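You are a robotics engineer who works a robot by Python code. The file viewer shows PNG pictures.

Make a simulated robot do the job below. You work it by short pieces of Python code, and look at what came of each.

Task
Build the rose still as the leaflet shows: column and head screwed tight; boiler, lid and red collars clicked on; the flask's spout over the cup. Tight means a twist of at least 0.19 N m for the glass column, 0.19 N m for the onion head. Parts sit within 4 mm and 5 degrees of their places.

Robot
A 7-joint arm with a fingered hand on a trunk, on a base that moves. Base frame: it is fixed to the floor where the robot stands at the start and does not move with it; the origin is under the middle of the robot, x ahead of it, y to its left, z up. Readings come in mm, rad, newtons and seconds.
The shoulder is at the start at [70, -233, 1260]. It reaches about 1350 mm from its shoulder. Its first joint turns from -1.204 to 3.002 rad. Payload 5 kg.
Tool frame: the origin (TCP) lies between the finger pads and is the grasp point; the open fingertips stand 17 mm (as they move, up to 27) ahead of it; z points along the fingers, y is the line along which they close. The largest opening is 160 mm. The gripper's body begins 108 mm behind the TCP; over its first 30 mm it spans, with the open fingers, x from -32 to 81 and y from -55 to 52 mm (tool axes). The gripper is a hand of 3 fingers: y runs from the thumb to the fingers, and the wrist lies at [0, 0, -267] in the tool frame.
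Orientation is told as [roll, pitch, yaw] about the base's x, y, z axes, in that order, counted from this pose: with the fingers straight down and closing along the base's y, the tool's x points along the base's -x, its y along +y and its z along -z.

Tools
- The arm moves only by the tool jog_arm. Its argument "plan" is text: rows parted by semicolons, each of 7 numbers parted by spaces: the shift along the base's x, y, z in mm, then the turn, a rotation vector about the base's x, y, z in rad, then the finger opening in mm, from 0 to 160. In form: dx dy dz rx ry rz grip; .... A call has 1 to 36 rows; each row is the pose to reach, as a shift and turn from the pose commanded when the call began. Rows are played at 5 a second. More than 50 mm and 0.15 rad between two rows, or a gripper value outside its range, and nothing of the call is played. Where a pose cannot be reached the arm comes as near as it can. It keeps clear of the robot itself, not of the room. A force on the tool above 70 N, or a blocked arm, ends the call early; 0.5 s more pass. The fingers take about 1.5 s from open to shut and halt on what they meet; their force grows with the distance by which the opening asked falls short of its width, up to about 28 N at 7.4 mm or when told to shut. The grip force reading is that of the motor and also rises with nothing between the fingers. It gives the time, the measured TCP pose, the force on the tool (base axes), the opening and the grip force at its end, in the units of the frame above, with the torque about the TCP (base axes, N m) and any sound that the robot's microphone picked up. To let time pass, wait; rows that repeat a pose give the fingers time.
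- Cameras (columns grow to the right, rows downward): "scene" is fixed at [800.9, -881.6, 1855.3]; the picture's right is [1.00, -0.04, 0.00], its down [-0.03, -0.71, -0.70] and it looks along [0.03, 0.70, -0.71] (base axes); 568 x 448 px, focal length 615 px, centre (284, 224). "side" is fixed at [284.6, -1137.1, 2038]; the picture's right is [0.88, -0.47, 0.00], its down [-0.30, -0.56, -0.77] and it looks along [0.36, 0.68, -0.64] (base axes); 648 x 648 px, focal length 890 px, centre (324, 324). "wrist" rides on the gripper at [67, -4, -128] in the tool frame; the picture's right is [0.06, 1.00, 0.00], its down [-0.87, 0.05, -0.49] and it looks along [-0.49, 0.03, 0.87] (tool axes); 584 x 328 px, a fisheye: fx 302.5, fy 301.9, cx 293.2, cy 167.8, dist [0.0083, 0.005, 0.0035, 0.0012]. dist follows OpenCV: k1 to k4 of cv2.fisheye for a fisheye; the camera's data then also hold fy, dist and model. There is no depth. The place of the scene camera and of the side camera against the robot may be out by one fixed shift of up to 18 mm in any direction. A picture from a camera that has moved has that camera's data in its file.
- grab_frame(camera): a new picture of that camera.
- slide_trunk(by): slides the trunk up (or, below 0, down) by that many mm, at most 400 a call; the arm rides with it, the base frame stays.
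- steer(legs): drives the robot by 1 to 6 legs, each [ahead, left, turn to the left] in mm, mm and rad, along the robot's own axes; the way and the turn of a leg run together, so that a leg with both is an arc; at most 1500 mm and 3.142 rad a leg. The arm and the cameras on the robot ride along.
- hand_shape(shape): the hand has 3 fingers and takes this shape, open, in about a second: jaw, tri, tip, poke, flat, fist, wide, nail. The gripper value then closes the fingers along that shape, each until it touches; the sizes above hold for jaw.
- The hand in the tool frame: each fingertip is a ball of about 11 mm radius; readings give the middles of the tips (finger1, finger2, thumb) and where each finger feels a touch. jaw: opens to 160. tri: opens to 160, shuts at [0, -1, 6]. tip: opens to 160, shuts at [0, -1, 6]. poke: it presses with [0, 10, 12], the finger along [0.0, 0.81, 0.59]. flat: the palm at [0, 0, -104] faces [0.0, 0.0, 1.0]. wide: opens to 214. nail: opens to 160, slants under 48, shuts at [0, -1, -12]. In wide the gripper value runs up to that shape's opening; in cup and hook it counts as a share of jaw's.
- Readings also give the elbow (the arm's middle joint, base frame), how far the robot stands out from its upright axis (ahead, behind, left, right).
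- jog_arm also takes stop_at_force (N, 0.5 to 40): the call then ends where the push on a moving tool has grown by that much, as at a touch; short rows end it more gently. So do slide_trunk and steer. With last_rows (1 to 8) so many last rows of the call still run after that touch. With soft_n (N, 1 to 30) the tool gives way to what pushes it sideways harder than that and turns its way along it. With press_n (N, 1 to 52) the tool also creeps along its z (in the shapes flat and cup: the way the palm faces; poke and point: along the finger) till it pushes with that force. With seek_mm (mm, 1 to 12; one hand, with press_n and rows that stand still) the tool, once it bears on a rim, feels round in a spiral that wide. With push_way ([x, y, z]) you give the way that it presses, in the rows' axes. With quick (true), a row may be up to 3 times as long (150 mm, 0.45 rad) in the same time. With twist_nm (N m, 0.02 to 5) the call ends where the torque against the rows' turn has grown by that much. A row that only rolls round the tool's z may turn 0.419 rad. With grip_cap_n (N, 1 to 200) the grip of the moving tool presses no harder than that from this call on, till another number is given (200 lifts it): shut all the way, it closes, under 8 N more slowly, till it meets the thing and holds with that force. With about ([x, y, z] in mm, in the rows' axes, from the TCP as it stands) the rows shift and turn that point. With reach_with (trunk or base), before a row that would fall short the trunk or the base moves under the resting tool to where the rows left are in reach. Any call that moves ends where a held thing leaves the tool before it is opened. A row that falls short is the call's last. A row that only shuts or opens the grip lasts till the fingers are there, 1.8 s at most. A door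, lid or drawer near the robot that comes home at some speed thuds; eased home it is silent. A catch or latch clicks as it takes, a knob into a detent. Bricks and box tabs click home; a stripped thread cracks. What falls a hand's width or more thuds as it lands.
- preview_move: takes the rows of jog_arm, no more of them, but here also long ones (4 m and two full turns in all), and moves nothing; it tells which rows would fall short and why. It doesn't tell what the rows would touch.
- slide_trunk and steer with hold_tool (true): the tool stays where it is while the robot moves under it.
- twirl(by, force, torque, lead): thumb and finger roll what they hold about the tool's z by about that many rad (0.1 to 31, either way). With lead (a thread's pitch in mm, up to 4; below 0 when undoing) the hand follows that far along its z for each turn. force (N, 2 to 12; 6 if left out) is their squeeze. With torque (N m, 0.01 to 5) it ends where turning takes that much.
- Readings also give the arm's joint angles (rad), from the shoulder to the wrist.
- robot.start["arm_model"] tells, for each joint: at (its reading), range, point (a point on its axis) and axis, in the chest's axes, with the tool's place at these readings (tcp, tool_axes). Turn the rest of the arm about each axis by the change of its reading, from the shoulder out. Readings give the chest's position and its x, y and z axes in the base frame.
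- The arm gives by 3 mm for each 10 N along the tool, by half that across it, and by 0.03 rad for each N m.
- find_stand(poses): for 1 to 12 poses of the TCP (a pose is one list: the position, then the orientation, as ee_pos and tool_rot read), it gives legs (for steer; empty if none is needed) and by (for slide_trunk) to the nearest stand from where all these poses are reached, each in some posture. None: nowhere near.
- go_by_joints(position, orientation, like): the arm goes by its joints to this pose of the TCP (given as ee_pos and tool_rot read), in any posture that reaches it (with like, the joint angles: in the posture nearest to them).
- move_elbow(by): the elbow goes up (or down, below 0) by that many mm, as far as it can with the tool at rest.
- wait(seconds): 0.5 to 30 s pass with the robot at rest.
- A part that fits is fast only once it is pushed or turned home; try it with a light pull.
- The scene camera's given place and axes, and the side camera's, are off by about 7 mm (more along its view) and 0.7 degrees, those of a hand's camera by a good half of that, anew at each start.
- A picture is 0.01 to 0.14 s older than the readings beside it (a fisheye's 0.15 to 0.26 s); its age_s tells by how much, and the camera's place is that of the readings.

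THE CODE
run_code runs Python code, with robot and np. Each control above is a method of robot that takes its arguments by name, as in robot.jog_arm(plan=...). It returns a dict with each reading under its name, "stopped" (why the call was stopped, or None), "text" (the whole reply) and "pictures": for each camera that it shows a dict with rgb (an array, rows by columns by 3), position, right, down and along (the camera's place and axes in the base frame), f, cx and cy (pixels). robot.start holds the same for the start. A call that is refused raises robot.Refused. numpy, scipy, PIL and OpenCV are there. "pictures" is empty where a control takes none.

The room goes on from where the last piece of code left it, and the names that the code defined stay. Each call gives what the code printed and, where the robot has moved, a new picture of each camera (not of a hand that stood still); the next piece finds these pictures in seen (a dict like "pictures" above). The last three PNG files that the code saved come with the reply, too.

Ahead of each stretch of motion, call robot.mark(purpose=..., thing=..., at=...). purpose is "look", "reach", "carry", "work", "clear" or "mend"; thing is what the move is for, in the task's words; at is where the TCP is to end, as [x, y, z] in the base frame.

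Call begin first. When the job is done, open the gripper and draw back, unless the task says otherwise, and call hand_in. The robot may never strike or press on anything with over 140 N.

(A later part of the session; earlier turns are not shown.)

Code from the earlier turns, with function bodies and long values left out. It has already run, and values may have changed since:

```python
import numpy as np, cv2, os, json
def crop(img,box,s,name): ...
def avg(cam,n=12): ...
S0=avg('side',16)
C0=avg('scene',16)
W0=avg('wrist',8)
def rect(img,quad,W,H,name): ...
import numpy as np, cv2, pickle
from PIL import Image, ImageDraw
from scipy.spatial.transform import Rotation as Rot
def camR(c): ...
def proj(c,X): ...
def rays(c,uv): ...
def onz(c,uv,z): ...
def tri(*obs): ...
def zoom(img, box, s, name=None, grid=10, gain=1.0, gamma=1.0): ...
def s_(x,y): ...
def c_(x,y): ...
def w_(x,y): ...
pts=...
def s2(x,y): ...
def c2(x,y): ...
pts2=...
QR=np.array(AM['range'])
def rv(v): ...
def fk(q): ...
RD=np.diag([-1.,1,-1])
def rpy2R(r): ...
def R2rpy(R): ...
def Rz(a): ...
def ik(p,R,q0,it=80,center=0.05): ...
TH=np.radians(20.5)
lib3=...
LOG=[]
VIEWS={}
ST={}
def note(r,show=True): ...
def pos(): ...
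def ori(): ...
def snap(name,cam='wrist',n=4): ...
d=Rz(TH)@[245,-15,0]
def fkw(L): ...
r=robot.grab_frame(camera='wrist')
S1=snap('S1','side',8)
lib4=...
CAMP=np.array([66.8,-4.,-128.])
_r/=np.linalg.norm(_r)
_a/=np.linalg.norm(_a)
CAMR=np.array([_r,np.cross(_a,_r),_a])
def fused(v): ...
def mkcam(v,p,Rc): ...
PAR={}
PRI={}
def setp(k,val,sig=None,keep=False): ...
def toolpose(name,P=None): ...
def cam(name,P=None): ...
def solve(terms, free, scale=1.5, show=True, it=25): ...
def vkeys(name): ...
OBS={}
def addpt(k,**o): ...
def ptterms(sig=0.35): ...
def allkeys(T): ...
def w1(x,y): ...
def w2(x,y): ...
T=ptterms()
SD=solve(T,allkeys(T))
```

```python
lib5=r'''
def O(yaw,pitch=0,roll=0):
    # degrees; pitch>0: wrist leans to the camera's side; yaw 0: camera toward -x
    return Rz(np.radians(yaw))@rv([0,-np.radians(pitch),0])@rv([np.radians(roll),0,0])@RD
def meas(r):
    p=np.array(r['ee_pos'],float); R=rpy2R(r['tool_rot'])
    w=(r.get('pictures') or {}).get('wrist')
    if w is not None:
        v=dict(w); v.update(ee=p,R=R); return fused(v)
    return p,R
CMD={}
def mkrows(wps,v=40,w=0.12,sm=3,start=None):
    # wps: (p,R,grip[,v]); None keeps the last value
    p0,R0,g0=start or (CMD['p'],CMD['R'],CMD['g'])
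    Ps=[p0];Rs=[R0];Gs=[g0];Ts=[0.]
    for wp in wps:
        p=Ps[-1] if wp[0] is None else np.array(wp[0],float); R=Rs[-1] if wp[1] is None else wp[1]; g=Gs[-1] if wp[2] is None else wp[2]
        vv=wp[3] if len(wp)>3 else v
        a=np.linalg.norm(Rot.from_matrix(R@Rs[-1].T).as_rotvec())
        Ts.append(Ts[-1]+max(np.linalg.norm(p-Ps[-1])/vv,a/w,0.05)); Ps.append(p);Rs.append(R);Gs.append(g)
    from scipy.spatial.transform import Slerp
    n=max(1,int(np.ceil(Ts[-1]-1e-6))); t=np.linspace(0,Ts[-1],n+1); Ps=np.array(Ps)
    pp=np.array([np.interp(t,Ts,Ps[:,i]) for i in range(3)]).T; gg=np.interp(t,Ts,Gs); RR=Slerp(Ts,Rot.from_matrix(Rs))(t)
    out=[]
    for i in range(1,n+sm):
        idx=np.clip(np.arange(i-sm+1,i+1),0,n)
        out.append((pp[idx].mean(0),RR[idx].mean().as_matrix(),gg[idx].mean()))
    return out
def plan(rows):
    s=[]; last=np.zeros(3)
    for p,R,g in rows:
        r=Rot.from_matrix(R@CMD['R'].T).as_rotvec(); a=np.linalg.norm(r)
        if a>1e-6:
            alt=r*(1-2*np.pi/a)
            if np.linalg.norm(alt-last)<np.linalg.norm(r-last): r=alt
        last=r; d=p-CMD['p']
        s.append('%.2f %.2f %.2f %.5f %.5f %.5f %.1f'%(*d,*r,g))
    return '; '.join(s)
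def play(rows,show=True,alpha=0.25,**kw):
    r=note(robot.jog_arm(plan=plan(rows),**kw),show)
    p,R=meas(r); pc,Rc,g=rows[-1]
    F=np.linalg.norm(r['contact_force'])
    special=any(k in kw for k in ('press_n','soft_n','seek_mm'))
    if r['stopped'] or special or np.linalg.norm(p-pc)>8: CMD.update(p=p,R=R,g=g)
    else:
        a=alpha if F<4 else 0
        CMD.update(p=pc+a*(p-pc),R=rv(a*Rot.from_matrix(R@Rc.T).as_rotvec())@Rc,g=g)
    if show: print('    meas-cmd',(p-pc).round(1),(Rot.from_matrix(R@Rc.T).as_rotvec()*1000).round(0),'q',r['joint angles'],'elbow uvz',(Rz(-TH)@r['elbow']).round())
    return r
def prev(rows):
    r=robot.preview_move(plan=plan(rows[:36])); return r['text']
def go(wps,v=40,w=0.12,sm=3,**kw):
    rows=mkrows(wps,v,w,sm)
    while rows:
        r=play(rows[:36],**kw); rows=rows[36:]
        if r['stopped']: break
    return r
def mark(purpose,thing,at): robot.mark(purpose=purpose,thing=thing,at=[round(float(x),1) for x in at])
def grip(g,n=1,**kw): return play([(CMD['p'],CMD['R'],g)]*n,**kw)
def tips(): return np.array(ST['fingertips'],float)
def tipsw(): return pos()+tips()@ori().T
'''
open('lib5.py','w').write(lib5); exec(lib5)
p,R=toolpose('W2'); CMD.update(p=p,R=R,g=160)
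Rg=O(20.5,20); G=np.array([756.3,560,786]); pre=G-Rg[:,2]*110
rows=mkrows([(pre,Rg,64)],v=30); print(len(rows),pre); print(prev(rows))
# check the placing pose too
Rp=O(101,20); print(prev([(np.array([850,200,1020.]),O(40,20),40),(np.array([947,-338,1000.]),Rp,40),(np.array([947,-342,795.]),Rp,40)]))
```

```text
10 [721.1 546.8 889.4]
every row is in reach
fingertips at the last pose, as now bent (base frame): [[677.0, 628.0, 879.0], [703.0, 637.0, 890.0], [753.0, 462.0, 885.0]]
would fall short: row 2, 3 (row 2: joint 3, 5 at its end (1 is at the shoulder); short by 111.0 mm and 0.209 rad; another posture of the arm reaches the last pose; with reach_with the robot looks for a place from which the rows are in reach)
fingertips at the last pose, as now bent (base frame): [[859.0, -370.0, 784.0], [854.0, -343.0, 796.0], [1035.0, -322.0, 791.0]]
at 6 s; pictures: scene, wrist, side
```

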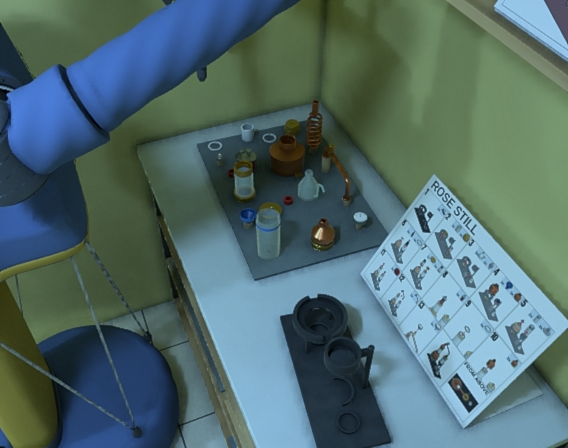

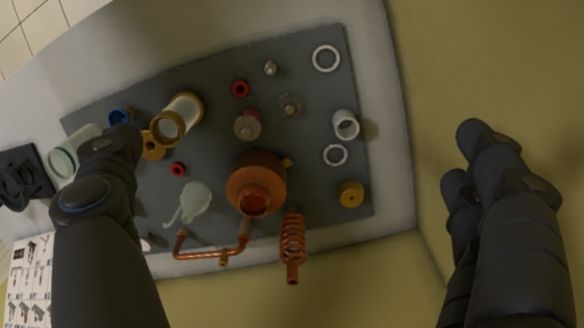

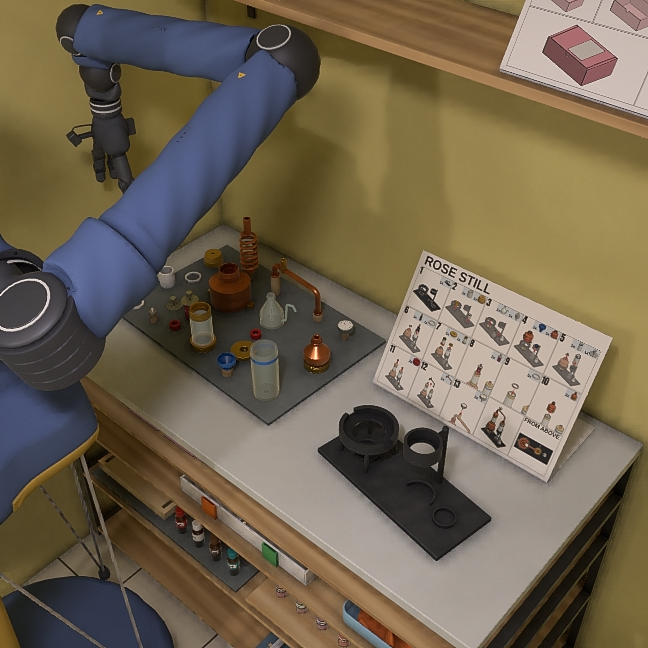

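```python
lib6=r'''
def chest(dz=0):
    C=np.array(ST['chest axes']).T; return np.array(ST['chest position'])+[0,0,dz],C
def ikw(p,R,q0=None,dz=0,it=60):
    c,C=chest(dz); q,e,er,P=ik(C.T@(np.array(p,float)-c),C.T@R,ST['joint angles'] if q0 is None else q0,it=it)
    return q,e,er,c+P@C.T
def margin(q): return np.minimum(q-QR[:,0],QR[:,1]-q)
def follow(rows,q0=None,dz=0,show=True):
    q=np.array(ST['joint angles'] if q0 is None else q0); worst=(9,None); em=0; el=[]
    for i,(p,R,g) in enumerate(rows):
        q,e,er,P=ikw(p,R,q,dz,it=25); m=margin(q); em=max(em,e); el.append(Rz(-TH)@P[3])
        if m.min()<worst[0]: worst=(round(m.min(),2),int(m.argmin())+1,i)
    el=np.array(el)
    if show: print('worst margin,joint,row',worst,'err',round(em,1),'q',q.round(2),'elbow max u,z',el[:,0].max().round(),el[:,2].max().round())
    return q
'''
open('lib6.py','w').write(lib6); exec(lib6)
np.set_printoptions(precision=2,suppress=True,linewidth=160)
qs=[1.4,1.3,-1.7,1.9,-1.2,-0.1,0.5]
for dz in (0,140,250):
  for yaw,pitch in [(101,20),(101,0),(70,30),(11,50),(40,45),(11,0)]:
    s=''
    for z in (800,950):
        q,e,er,P=ikw([947,-342,z],O(yaw,pitch),qs,dz); s+=' z%d %s e%.0f m%.2f'%(z,q.round(1),e,margin(q).min())
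    print(dz,yaw,pitch,s)
```

```text
0 101 20  z800 [ 1.   1.6 -1.2  1.8 -1.2  0.3 -1.2] e0 m0.30 z950 [ 0.   2.  -0.4  1.9 -0.9  0.6 -1. ] e0 m0.57
0 101 0  z800 [ 1.7  1.5 -1.9  2.  -1.4 -0.1 -1. ] e0 m0.11 z950 [ 2.6  1.5 -2.6  2.  -1.5  0.1 -0.9] e54 m0.00
0 70 30  z800 [ 0.9  1.8 -1.4  1.9 -0.7  0.3 -0.6] e0 m0.56 z950 [ 0.9  1.9 -1.1  2.  -0.9  0.4 -0.5] e0 m0.49
0 11 50  z800 [ 0.5  1.8 -1.5  2.3  0.3 -0.6  0. ] e0 m0.25 z950 [ 1.1  2.  -1.5  2.4 -0.3 -0.5  0.2] e0 m0.12
0 40 45  z800 [ 0.7  1.9 -1.5  2.1 -0.  -0.  -0.2] e0 m0.41 z950 [ 1.2  2.  -1.5  2.2 -0.5  0.1 -0.1] e0 m0.30
0 11 0  z800 [ 1.7  1.5 -1.9  2.  -1.4 -0.1  0.6] e0 m0.11 z950 [ 2.6  1.5 -2.6  2.  -1.5  0.1  0.7] e54 m0.00
140 101 20  z800 [ 0.9  1.5 -1.4  1.7 -0.9  0.2 -1.2] e0 m0.52 z950 [ 0.9  1.6 -1.2  1.8 -1.2  0.3 -1.2] e0 m0.29
140 101 0  z800 [ 1.1  1.4 -1.6  1.8 -1.1 -0.2 -1. ] e0 m0.34 z950 [ 1.8  1.5 -2.   2.  -1.4 -0.1 -1. ] e0 m0.10
140 70 30  z800 [ 0.7  1.6 -1.4  1.8 -0.5  0.2 -0.7] e0 m0.70 z950 [ 0.9  1.8 -1.4  2.  -0.7  0.3 -0.6] e0 m0.56
140 11 50  z800 [ 0.3  1.6 -1.4  2.1  0.5 -0.6 -0.1] e0 m0.45 z950 [ 0.5  1.8 -1.5  2.3  0.3 -0.6  0. ] e0 m0.24
140 40 45  z800 [ 0.4  1.7 -1.4  1.9  0.2 -0.  -0.3] e0 m0.58 z950 [ 0.7  1.9 -1.5  2.1 -0.   0.  -0.2] e0 m0.40
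140 11 0  z800 [ 1.1  1.4 -1.5  1.8 -1.1 -0.2  0.5] e0 m0.34 z950 [ 1.8  1.5 -2.   2.  -1.4 -0.1  0.6] e0 m0.10
250 101 20  z800 [ 0.7  1.4 -1.4  1.6 -0.8  0.2 -1.3] e0 m0.65 z950 [ 0.9  1.5 -1.4  1.8 -1.   0.2 -1.2] e0 m0.47
250 101 0  z800 [ 0.8  1.3 -1.4  1.7 -1.  -0.2 -1.1] e0 m0.48 z950 [ 1.2  1.5 -1.6  1.9 -1.2 -0.2 -1. ] e0 m0.28
250 70 30  z800 [ 0.5  1.5 -1.4  1.7 -0.4  0.2 -0.7] e0 m0.86 z950 [ 0.7  1.7 -1.4  1.9 -0.5  0.2 -0.7] e0 m0.66
250 11 50  z800 [ 0.2  1.4 -1.4  1.9  0.6 -0.5 -0.2] e0 m0.65 z950 [ 0.3  1.7 -1.4  2.1  0.5 -0.6 -0.1] e0 m0.39
250 40 45  z800 [ 0.3  1.5 -1.4  1.7  0.3 -0.  -0.3] e0 m0.76 z950 [ 0.5  1.7 -1.4  2.   0.2 -0.  -0.3] e0 m0.53
250 11 0  z800 [ 0.8  1.3 -1.4  1.7 -1.  -0.2  0.4] e0 m0.48 z950 [ 1.2  1.5 -1.6  1.9 -1.2 -0.2  0.6] e0 m0.28
at 6 s; pictures: none, as the robot has not moved
```

```python
Rg=O(20.5,20); G=np.array([756.3,560,786]); pre=G-Rg[:,2]*110
mark('reach','cup',pre)
r=note(robot.slide_trunk(by=200,hold_tool=True)); print(r['joint angles'],Rz(-TH)@r['elbow'],r['chest position'])
p,R=meas(r); CMD.update(p=p,R=R)
rows=mkrows([(pre,Rg,64)],v=30); follow(rows); t=prev(rows); print(t)
if t.startswith('every'):
    play(rows); print(tips())
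    snap('W3'); zoom(VIEWS['W3']['f32'],(0,0,584,328),2.5,'a.png',grid=20,gamma=0.8)
```

```text
t 9.3 pos [662.7, 471.3, 1084.7] rot [0.0, 0.003, -0.005] F [-0.2, 0.8, -0.2] T [0.03, 0.0, 0.01] w 160.0 gf 0.1  
[1.737, -0.031, -1.758, 1.892, -1.337, 0.094, 2.278] [ 868.99 -195.72 1541.9 ] [241.3, 70.8, 1456.9]
worst margin,joint,row (np.float64(0.2), 2, 7) err 0.0 q [ 1.52 -0.2  -2.02  1.64 -1.24 -0.42  1.86] elbow max u,z 861.0 1607.0
every row is in reach
fingertips at the last pose, as now bent (base frame): [[677.0, 628.0, 881.0], [703.0, 638.0, 891.0], [754.0, 463.0, 887.0]]
t 11.9 pos [720.2, 546.1, 892.3] rot [0.003, -0.347, 0.356] F [0.4, 0.0, -0.9] T [0.04, 0.08, 0.0] w 62.6 gf 0.1  
    joints allow a turn about the tool's z of: [1.222, -5.061]
    meas-cmd [-0.9 -0.7  2.9] [ 2.  3. -1.] q [1.602, -0.236, -2.086, 1.672, -1.161, -0.354, 1.913] elbow uvz [ 853.  -91. 1448.]
[[ 15.3  39.5   6. ]
 [-14.5  40.2   6. ]
 [ -0.6 -44.    4.6]]
at 12 s; pictures: scene, wrist, side, a.png
```

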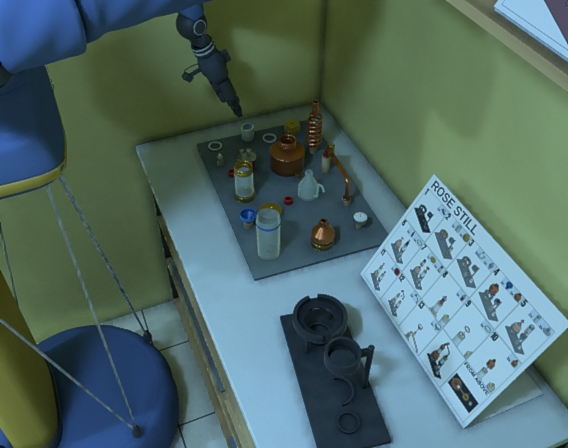

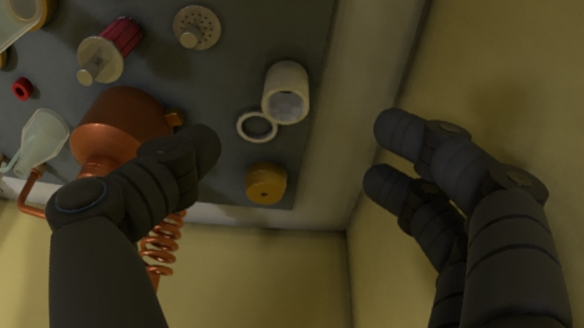

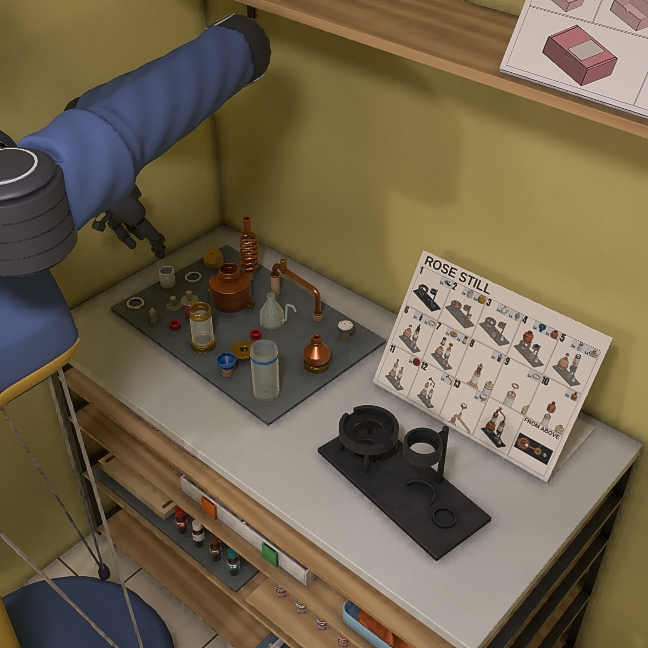

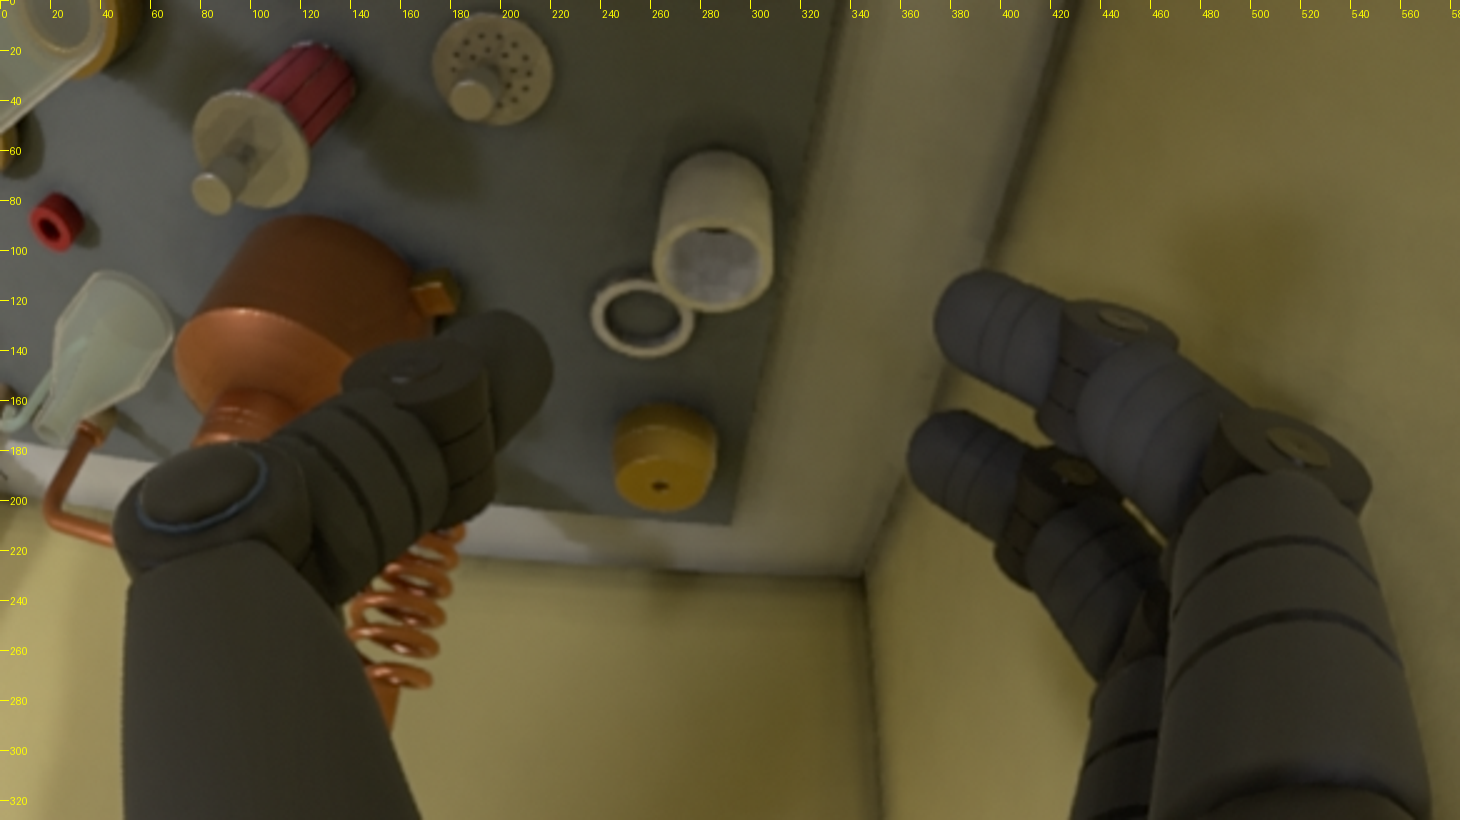

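```python
np.set_printoptions(precision=1,suppress=True,linewidth=160)
def w3(x,y): return (x/2.5,y/2.5)
for k,a in [('mat far L',(731,524)),('ring2',(643,317)),('cup top',(714,264)),('burner',(660,486)),('sieve',(471,100)),('basket',(211,192)),('collar2',(49,229))]:
    addpt(k,W3=w3(*a))
T=ptterms(); SD=solve(T,allkeys(T))
for k in ('hand','side','scene','p:cup top','p:burner','p:ring2','p:mat far L','p:mat near L'): print(k,PAR[k],SD[k])
def toolcam(name='W3',P=None):
    P=P or PAR; h=P['hand']; return mkcam(VIEWS[name],CAMP+h[:3],CAMR@rv(h[3:]/1000).T)
tc=toolcam()
def onx(uv,x):
    d=rays(tc,uv)[0]; return tc['position']+d*(x-tc['position'][0])/d[0]
print('62: f PIP',onx(w3(1298,447),26),'DIP',onx(w3(1125,319),25),'thumb',onx(w3(203,487),16),onx(w3(400,374),10))
print('160: f PIP',onx(w3(1333,462),26),'DIP',onx(w3(1252,346),25),'thumb',onx(w3(210,487),16),onx(w3(255,360),10))
for n in ('W2','W3'): print(proj(tc,VIEWS[n]['tips']))
print('shelf corner',tri((cam('S0'),(500,69)),(cam('C0'),(495,8))))
for z in (1480,1500,1520):
    a=onz(cam('S0'),[(243,0),(648,125)],z); b=onz(cam('C0'),[(456,0),(568,77)],z); n=Rz(TH)[:,0]; print(z,a@n,b@n)
im=zoom(VIEWS['W3']['f32'],(170,95,430,215),5,grid=10,gamma=0.55); d=ImageDraw.Draw(im)
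for t in VIEWS['W3']['tips']:
    v=t-tc['position']; D=np.linalg.norm(v); v/=D; a=np.cross(v,[1,0,0]); a/=np.linalg.norm(a); b=np.cross(v,a); th=np.linspace(0,2*np.pi,40)
    X=t-v*121/D+np.sqrt(121-(121/D)**2)*(np.outer(np.cos(th),a)+np.outer(np.sin(th),b))
    for u in (proj(tc,X)-[170,95])*5: d.ellipse([u[0]-1,u[1]-1,u[0]+1,u[1]+1],fill=(255,0,0))
im.save('a.png')
```

```text
rms 0.71 n 268 it 9
hand [-1.9 -1.1  2.1 -1.4 -5.2 -0.1] [2.1 2.4 2.5 3.6 3.3 3.2]
side [ 0.8  7.5  4.9  6.9 -0.3  0.4] [7.  7.  7.  3.4 4.3 3.6]
scene [-11.6  -6.9  12.1   2.5  -9.8   1.3] [6.1 6.1 6.  3.5 4.6 3.5]
p:cup top [758.8 555.3 807. ] [2.4 2.7 2.9]
p:burner [888.4 584.1 795.4] [2.5 2.9 3. ]
p:ring2 [820.6 549.9 769.1] [2.5 2.8 3. ]
p:mat far L [949.2 644.6 763.5] [2.9 3.1 3.2]
p:mat near L [610.1 538.6 760.2] [2.4 2.8 3.1]
62: f PIP [ 26.   72.4 -57.1] DIP [ 25.   66.3 -13.2] thumb [ 16.  -66.1 -63.7] [ 10.  -56.7 -20.7]
160: f PIP [ 26.   76.6 -60.5] DIP [ 25.   92.3 -18.8] thumb [ 16.  -65.1 -63.6] [ 10.  -88.3 -17.5]
[[465.6 134.9]
 [450.5 182.9]
 [122.3 142.4]]
[[379.1 125.8]
 [369.6 178.5]
 [205.6 147.1]]
shelf corner (array([1092.1, -158.6, 1508.1]), [array([-0. , -0.1]), array([-0.1,  0.2])])
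1480 [977.5 999.4] [974.  982.7]
1500 [938.2 959.3] [945.8 954. ]
1520 [899.  919.2] [917.7 925.4]
at 12 s; pictures: a.png
```

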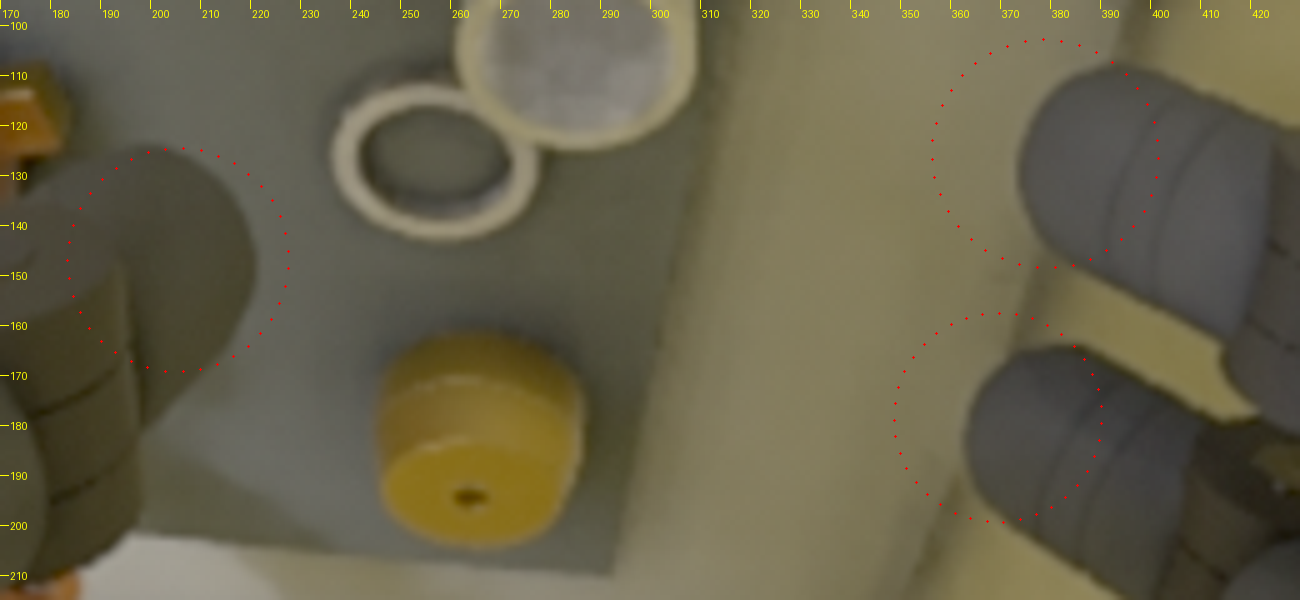

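```python
mark('reach','cup',pos())
r=note(robot.steer(legs=[[-55,35,0]],hold_tool=True)); print(r['joint angles'],Rz(-TH)@r['elbow'],r['chest position'],r['stands out'],tips())
p,R=meas(r); CMD.update(p=p,R=R)
snap('W4')
# track the points from W3 to W4
def track(va,vb,k,h=9,s=8):
    A=VIEWS[va]['rgb']; B=VIEWS[vb]['rgb']; ua=np.array(OBS[k][va]); ub=ua+proj(cam(vb),PAR['p:'+k])[0]-proj(cam(va),PAR['p:'+k])[0]
    t=cv2.getRectSubPix(A,(2*h+1,2*h+1),tuple(ua-.5)); w=cv2.getRectSubPix(B,(2*(h+s)+1,2*(h+s)+1),tuple(ub-.5))
    m=cv2.matchTemplate(w,t,cv2.TM_CCOEFF_NORMED); m=cv2.resize(m,None,fx=10,fy=10,interpolation=cv2.INTER_CUBIC); _,mx,_,l=cv2.minMaxLoc(m)
    return ub+(np.array(l)+.5)/10-.5-s,mx
for k in OBS:
    if 'W3' in OBS[k]:
        u,m=track('W3','W4',k,h=22 if k in('ring2','cup top') else 9)
        if m>0.9: addpt(k,W4=u)
T=ptterms(); SD=solve(T,allkeys(T)); print(PAR['p:cup top'],PAR['hand'],PAR['v:W4'],PAR['v:W3'])
```

```text
t 13.7 pos [719.1, 547.8, 889.4] rot [-0.002, -0.351, 0.358] F [-1.3, -0.7, -0.4] T [0.0, 0.0, -0.04] w 64.1 gf 0.1  
[1.611, -0.161, -2.107, 1.639, -1.108, -0.342, 1.801] [ 809.3  -92.4 1457.8] [175.9, 85.7, 1453.4] [708.0, 280.0, 328.0, 313.0] [[ 14.2  41.7   6.2]
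 [-14.8  41.8   6.2]
 [ -0.6 -44.    4.6]]
rms 0.7 n 282 it 12
[757.4 554.7 803.5] [-1.7 -1.7  3.  -0.3 -2.8 -1. ] [ 1.3 -0.7  1.1  0.  -0.9 -0.8] [-1.1  1.3 -1.4  0.8  1.3  1.2]
at 14 s; pictures: scene, wrist, side
```

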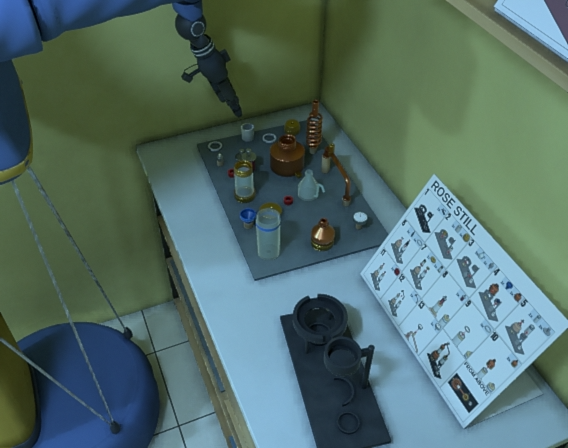

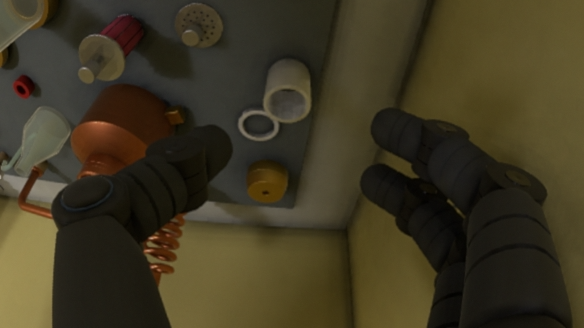

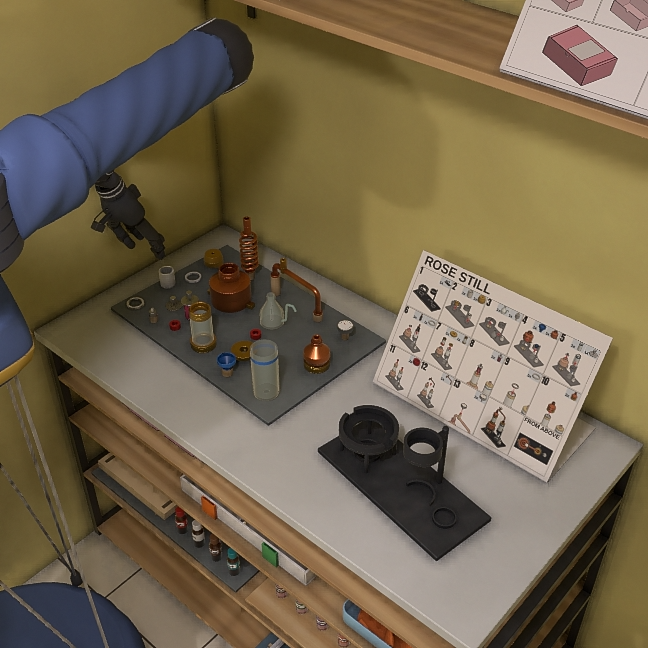

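```python
lib5b=r'''
def go(wps,v=40,w=0.12,sm=3,hold=0,check=True,**kw):
    rows=mkrows(wps,v,w,sm); rows+= [rows[-1]]*hold
    while rows:
        n=36 if len(rows)<=36 or len(rows)>42 else len(rows)//2
        if check:
            t=prev(rows[:n])
            if not t.startswith('every'): print('PREVIEW',t); raise RuntimeError('preview')
        r=play(rows[:n],**kw); rows=rows[n:]
        if r['stopped']: break
    return r
def touch(): return [l for l in ST['r']['text'].split('\n') if 'touch' in l]
def circum(t):
    # centre of the circle through three points, and its radius
    a,b,c=t; n=np.cross(b-a,c-a); A=np.array([b-a,c-a,n]); x=np.linalg.solve(A,[(b@b-a@a)/2,(c@c-a@a)/2,n@a]); return x,np.linalg.norm(x-a)
'''
open('lib5b.py','w').write(lib5b); exec(lib5b)
PRI['v:W3']=(np.zeros(6),np.array([3,3,3,5,5,5.])); PRI['v:W1']=(np.zeros(6),np.array([2,2,1,2,2,2.]))
T=ptterms(); SD=solve(T,allkeys(T)); print(PAR['p:cup top'],PAR['hand'])
c=PAR['p:cup top']; G=np.array([c[0],c[1],c[2]-19]); tcp=G-Rg[:,2]*5.5
mark('reach','cup',tcp)
go([(tcp-Rg[:,2]*30,Rg,60,25),(tcp,Rg,60,12)],hold=1)
snap('W5')
r=grip(0,grip_cap_n=12); print(r['text'])
snap('W6')
a=zoom(VIEWS['W5']['f32'],(150,40,450,260),3,grid=20,gamma=0.6); b=zoom(VIEWS['W6']['f32'],(150,40,450,260),3,grid=20,gamma=0.6)
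def hcat(ims,name):
    W=sum(i.width for i in ims); H=max(i.height for i in ims); o=Image.new('RGB',(W,H)); x=0
    for i in ims: o.paste(i,(x,0)); x+=i.width
    o.save(name)
hcat([a,b],'a.png')
```

```text
rms 0.7 n 282 it 5
[756.3 555.9 801.6] [-1.5 -1.5  3.2 -0.5 -0.6 -2.7]
t 16.1 pos [755.4, 554.0, 790.1] rot [-0.001, -0.351, 0.358] F [0.7, -0.4, 0.3] T [0.0, 0.0, -0.01] w 60.2 gf 0.0  
    joints allow a turn about the tool's z of: [1.745, -4.887]
    meas-cmd [ 0.8 -1.2  2.4] [-0. -2. -0.] q [1.449, -0.15, -2.147, 1.456, -1.025, -0.414, 1.623] elbow uvz [ 803. -103. 1368.]
t 17.8 pos [755.4, 554.1, 790.2] rot [-0.001, -0.351, 0.358] F [-0.4, -0.6, 0.5] T [-0.01, 0.03, 0.0] w 28.3 gf 7.6  
    mean force: [0.0, 0.09, 0.04] | touch: [[9.6, 14.8, 8.9], -, [-2.5, -18.3, 5.9]] | joints allow a turn about the tool's z of: [1.745, -4.887]
    meas-cmd [ 0.6 -0.8  1.9] [-0. -2. -0.] q [1.449, -0.15, -2.147, 1.456, -1.025, -0.414, 1.623] elbow uvz [ 803. -100. 1367.]
clock: 17.8
ee_pos: [755.4, 554.1, 790.2]
tool_rot: [-0.001, -0.351, 0.358]
contact_force: [-0.4, -0.6, 0.5]
mean force: [0.0, 0.09, 0.04]
torque: [-0.01, 0.03, 0.0]
gripper_width: 28.3
gripper_force: 7.6
shape: jaw
fingertips: [[14.5, 21.3, 7.5], [-14.6, 26.4, 6.8], [-0.3, -29.2, 5.5]]
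touch: [[9.6, 14.8, 8.9], -, [-2.5, -18.3, 5.9]]
joint angles: [1.449, -0.15, -2.147, 1.456, -1.025, -0.414, 1.623]
elbow: [787.3, 188.1, 1367.2]
joints allow a turn about the tool's z of: [1.745, -4.887]
trunk travel left (down, up): [-844.0, 96.0]
robot x, y, heading: [169.4, 85.7, 0.35]
stands out: [742.0, 280.0, 313.0, 313.0]
chest position: [177.8, 85.8, 1453.4]
chest axes: [[0.9378, 0.347, -0.0048], [-0.347, 0.9378, 0.0005], [0.0047, 0.0012, 1.0]]
at 18 s; pictures: scene, wrist, side, a.png
```

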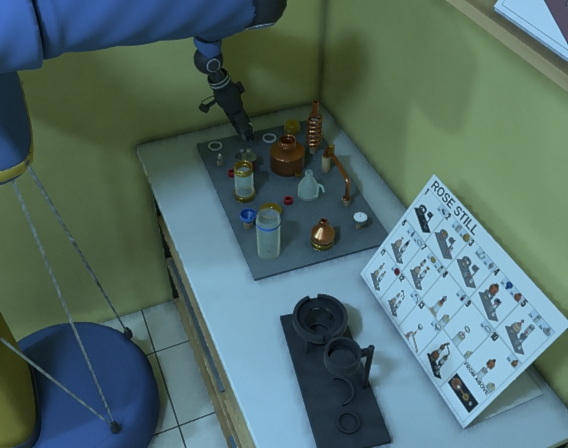

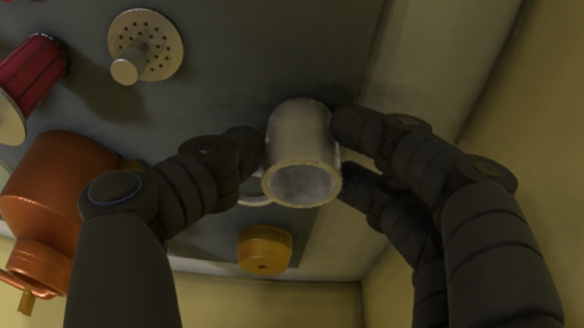

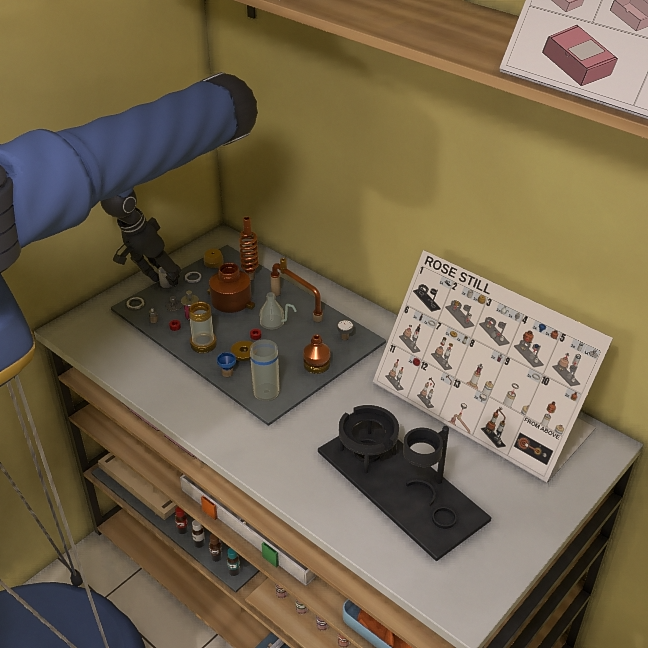

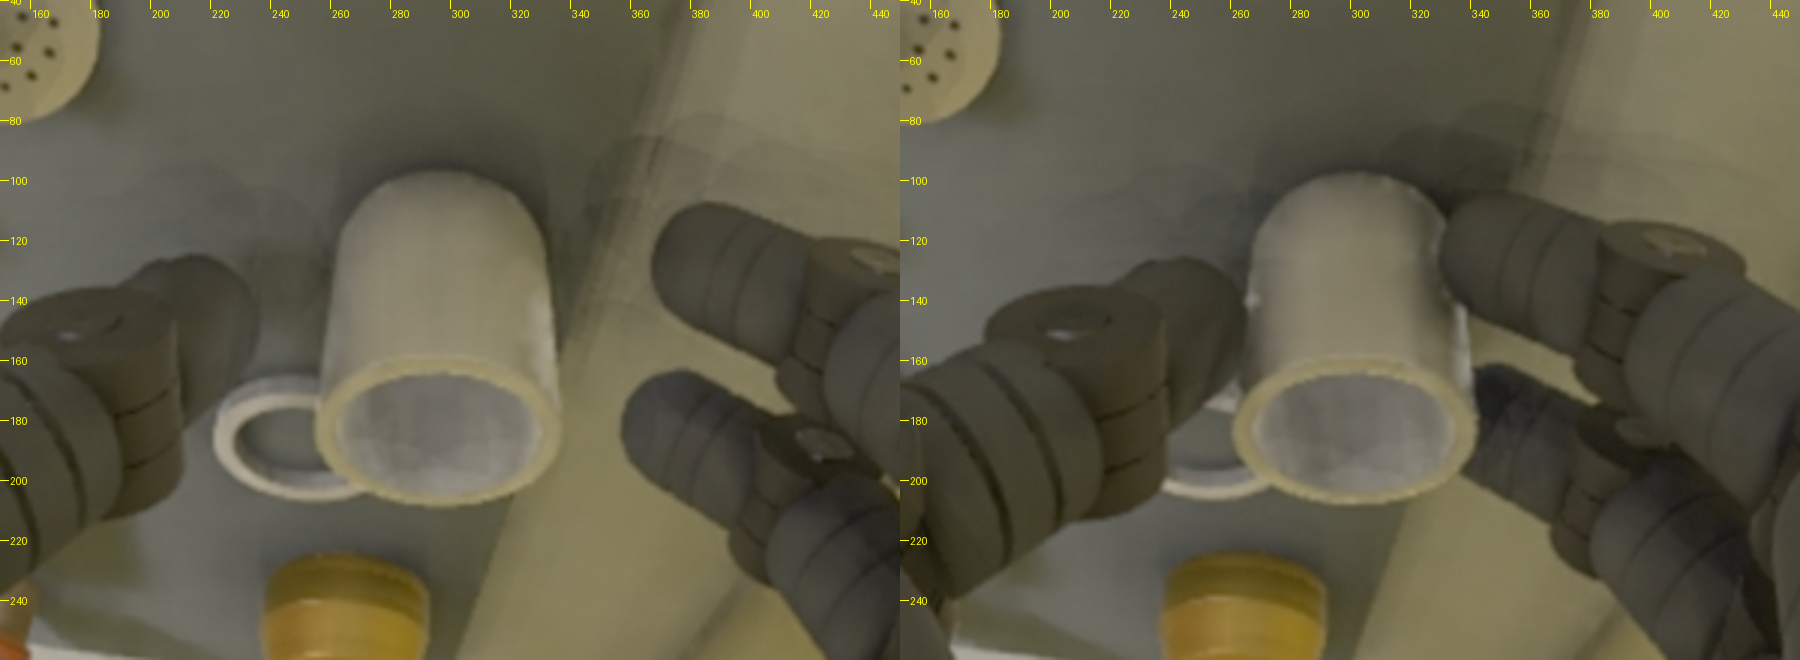

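```python
p0=CMD['p'].copy()
A=np.array([835,-190,965.])
mark('carry','cup',[947,-340,795])
wps=[(p0+[0,0,25],None,None,12),(p0+[-8,-15,130],None,None,30),([770,330,965],O(25,20),None,42),(A,O(40,20),None,42)]
rows=[(CMD['p'],CMD['R'],0)]*2+mkrows(wps); rows+=[rows[-1]]*2
print(len(rows)); follow(rows); t=prev(rows); print(t)
print(prev([rows[10],rows[-1],(np.array([930,-330,930.]),O(95,20),0),(np.array([947,-342,795.]),O(95,20),0)]))
if t.startswith('every') and len(rows)<=36:
    play(rows); print(tips()); snap('W7'); zoom(VIEWS['W7']['f32'],(0,0,584,328),3,'a.png',grid=20,gamma=0.7)
```

```text
30
worst margin,joint,row (np.float64(0.17), 4, 22) err 0.0 q [ 0.8  1.6 -1.2  2.3 -0.9 -0.3  0.2] elbow max u,z 824.0 1487.0
every row is in reach
fingertips at the last pose, as now bent (base frame): [[812.0, -181.0, 954.0], [830.0, -159.0, 966.0], [855.0, -210.0, 961.0]]
every row is in reach
fingertips at the last pose, as now bent (base frame): [[927.0, -355.0, 784.0], [919.0, -328.0, 796.0], [975.0, -337.0, 791.0]]
t 24.6 pos [834.8, -188.9, 966.8] rot [-0.001, -0.351, 0.696] F [-0.3, 0.3, 0.3] T [-0.04, 0.02, 0.02] w 27.6 gf 11.4  
    mean force: [0.09, -0.28, -0.54] | touch: [[8.6, 11.6, 6.8], [-12.9, 16.5, 5.0], [-2.6, -15.8, 5.1]] | joints allow a turn about the tool's z of: [2.793, -3.142]
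    meas-cmd [-0.2  1.1  1.8] [ 1. -2. -2.] q [1.847, 1.569, -2.227, 2.279, -0.925, -0.347, 0.227] elbow uvz [ 292. -774. 1437.]
[[ 15.4  18.2   5.2]
 [-15.2  24.    5.8]
 [  0.7 -25.2   4. ]]
at 25 s; pictures: scene, wrist, side, a.png
```

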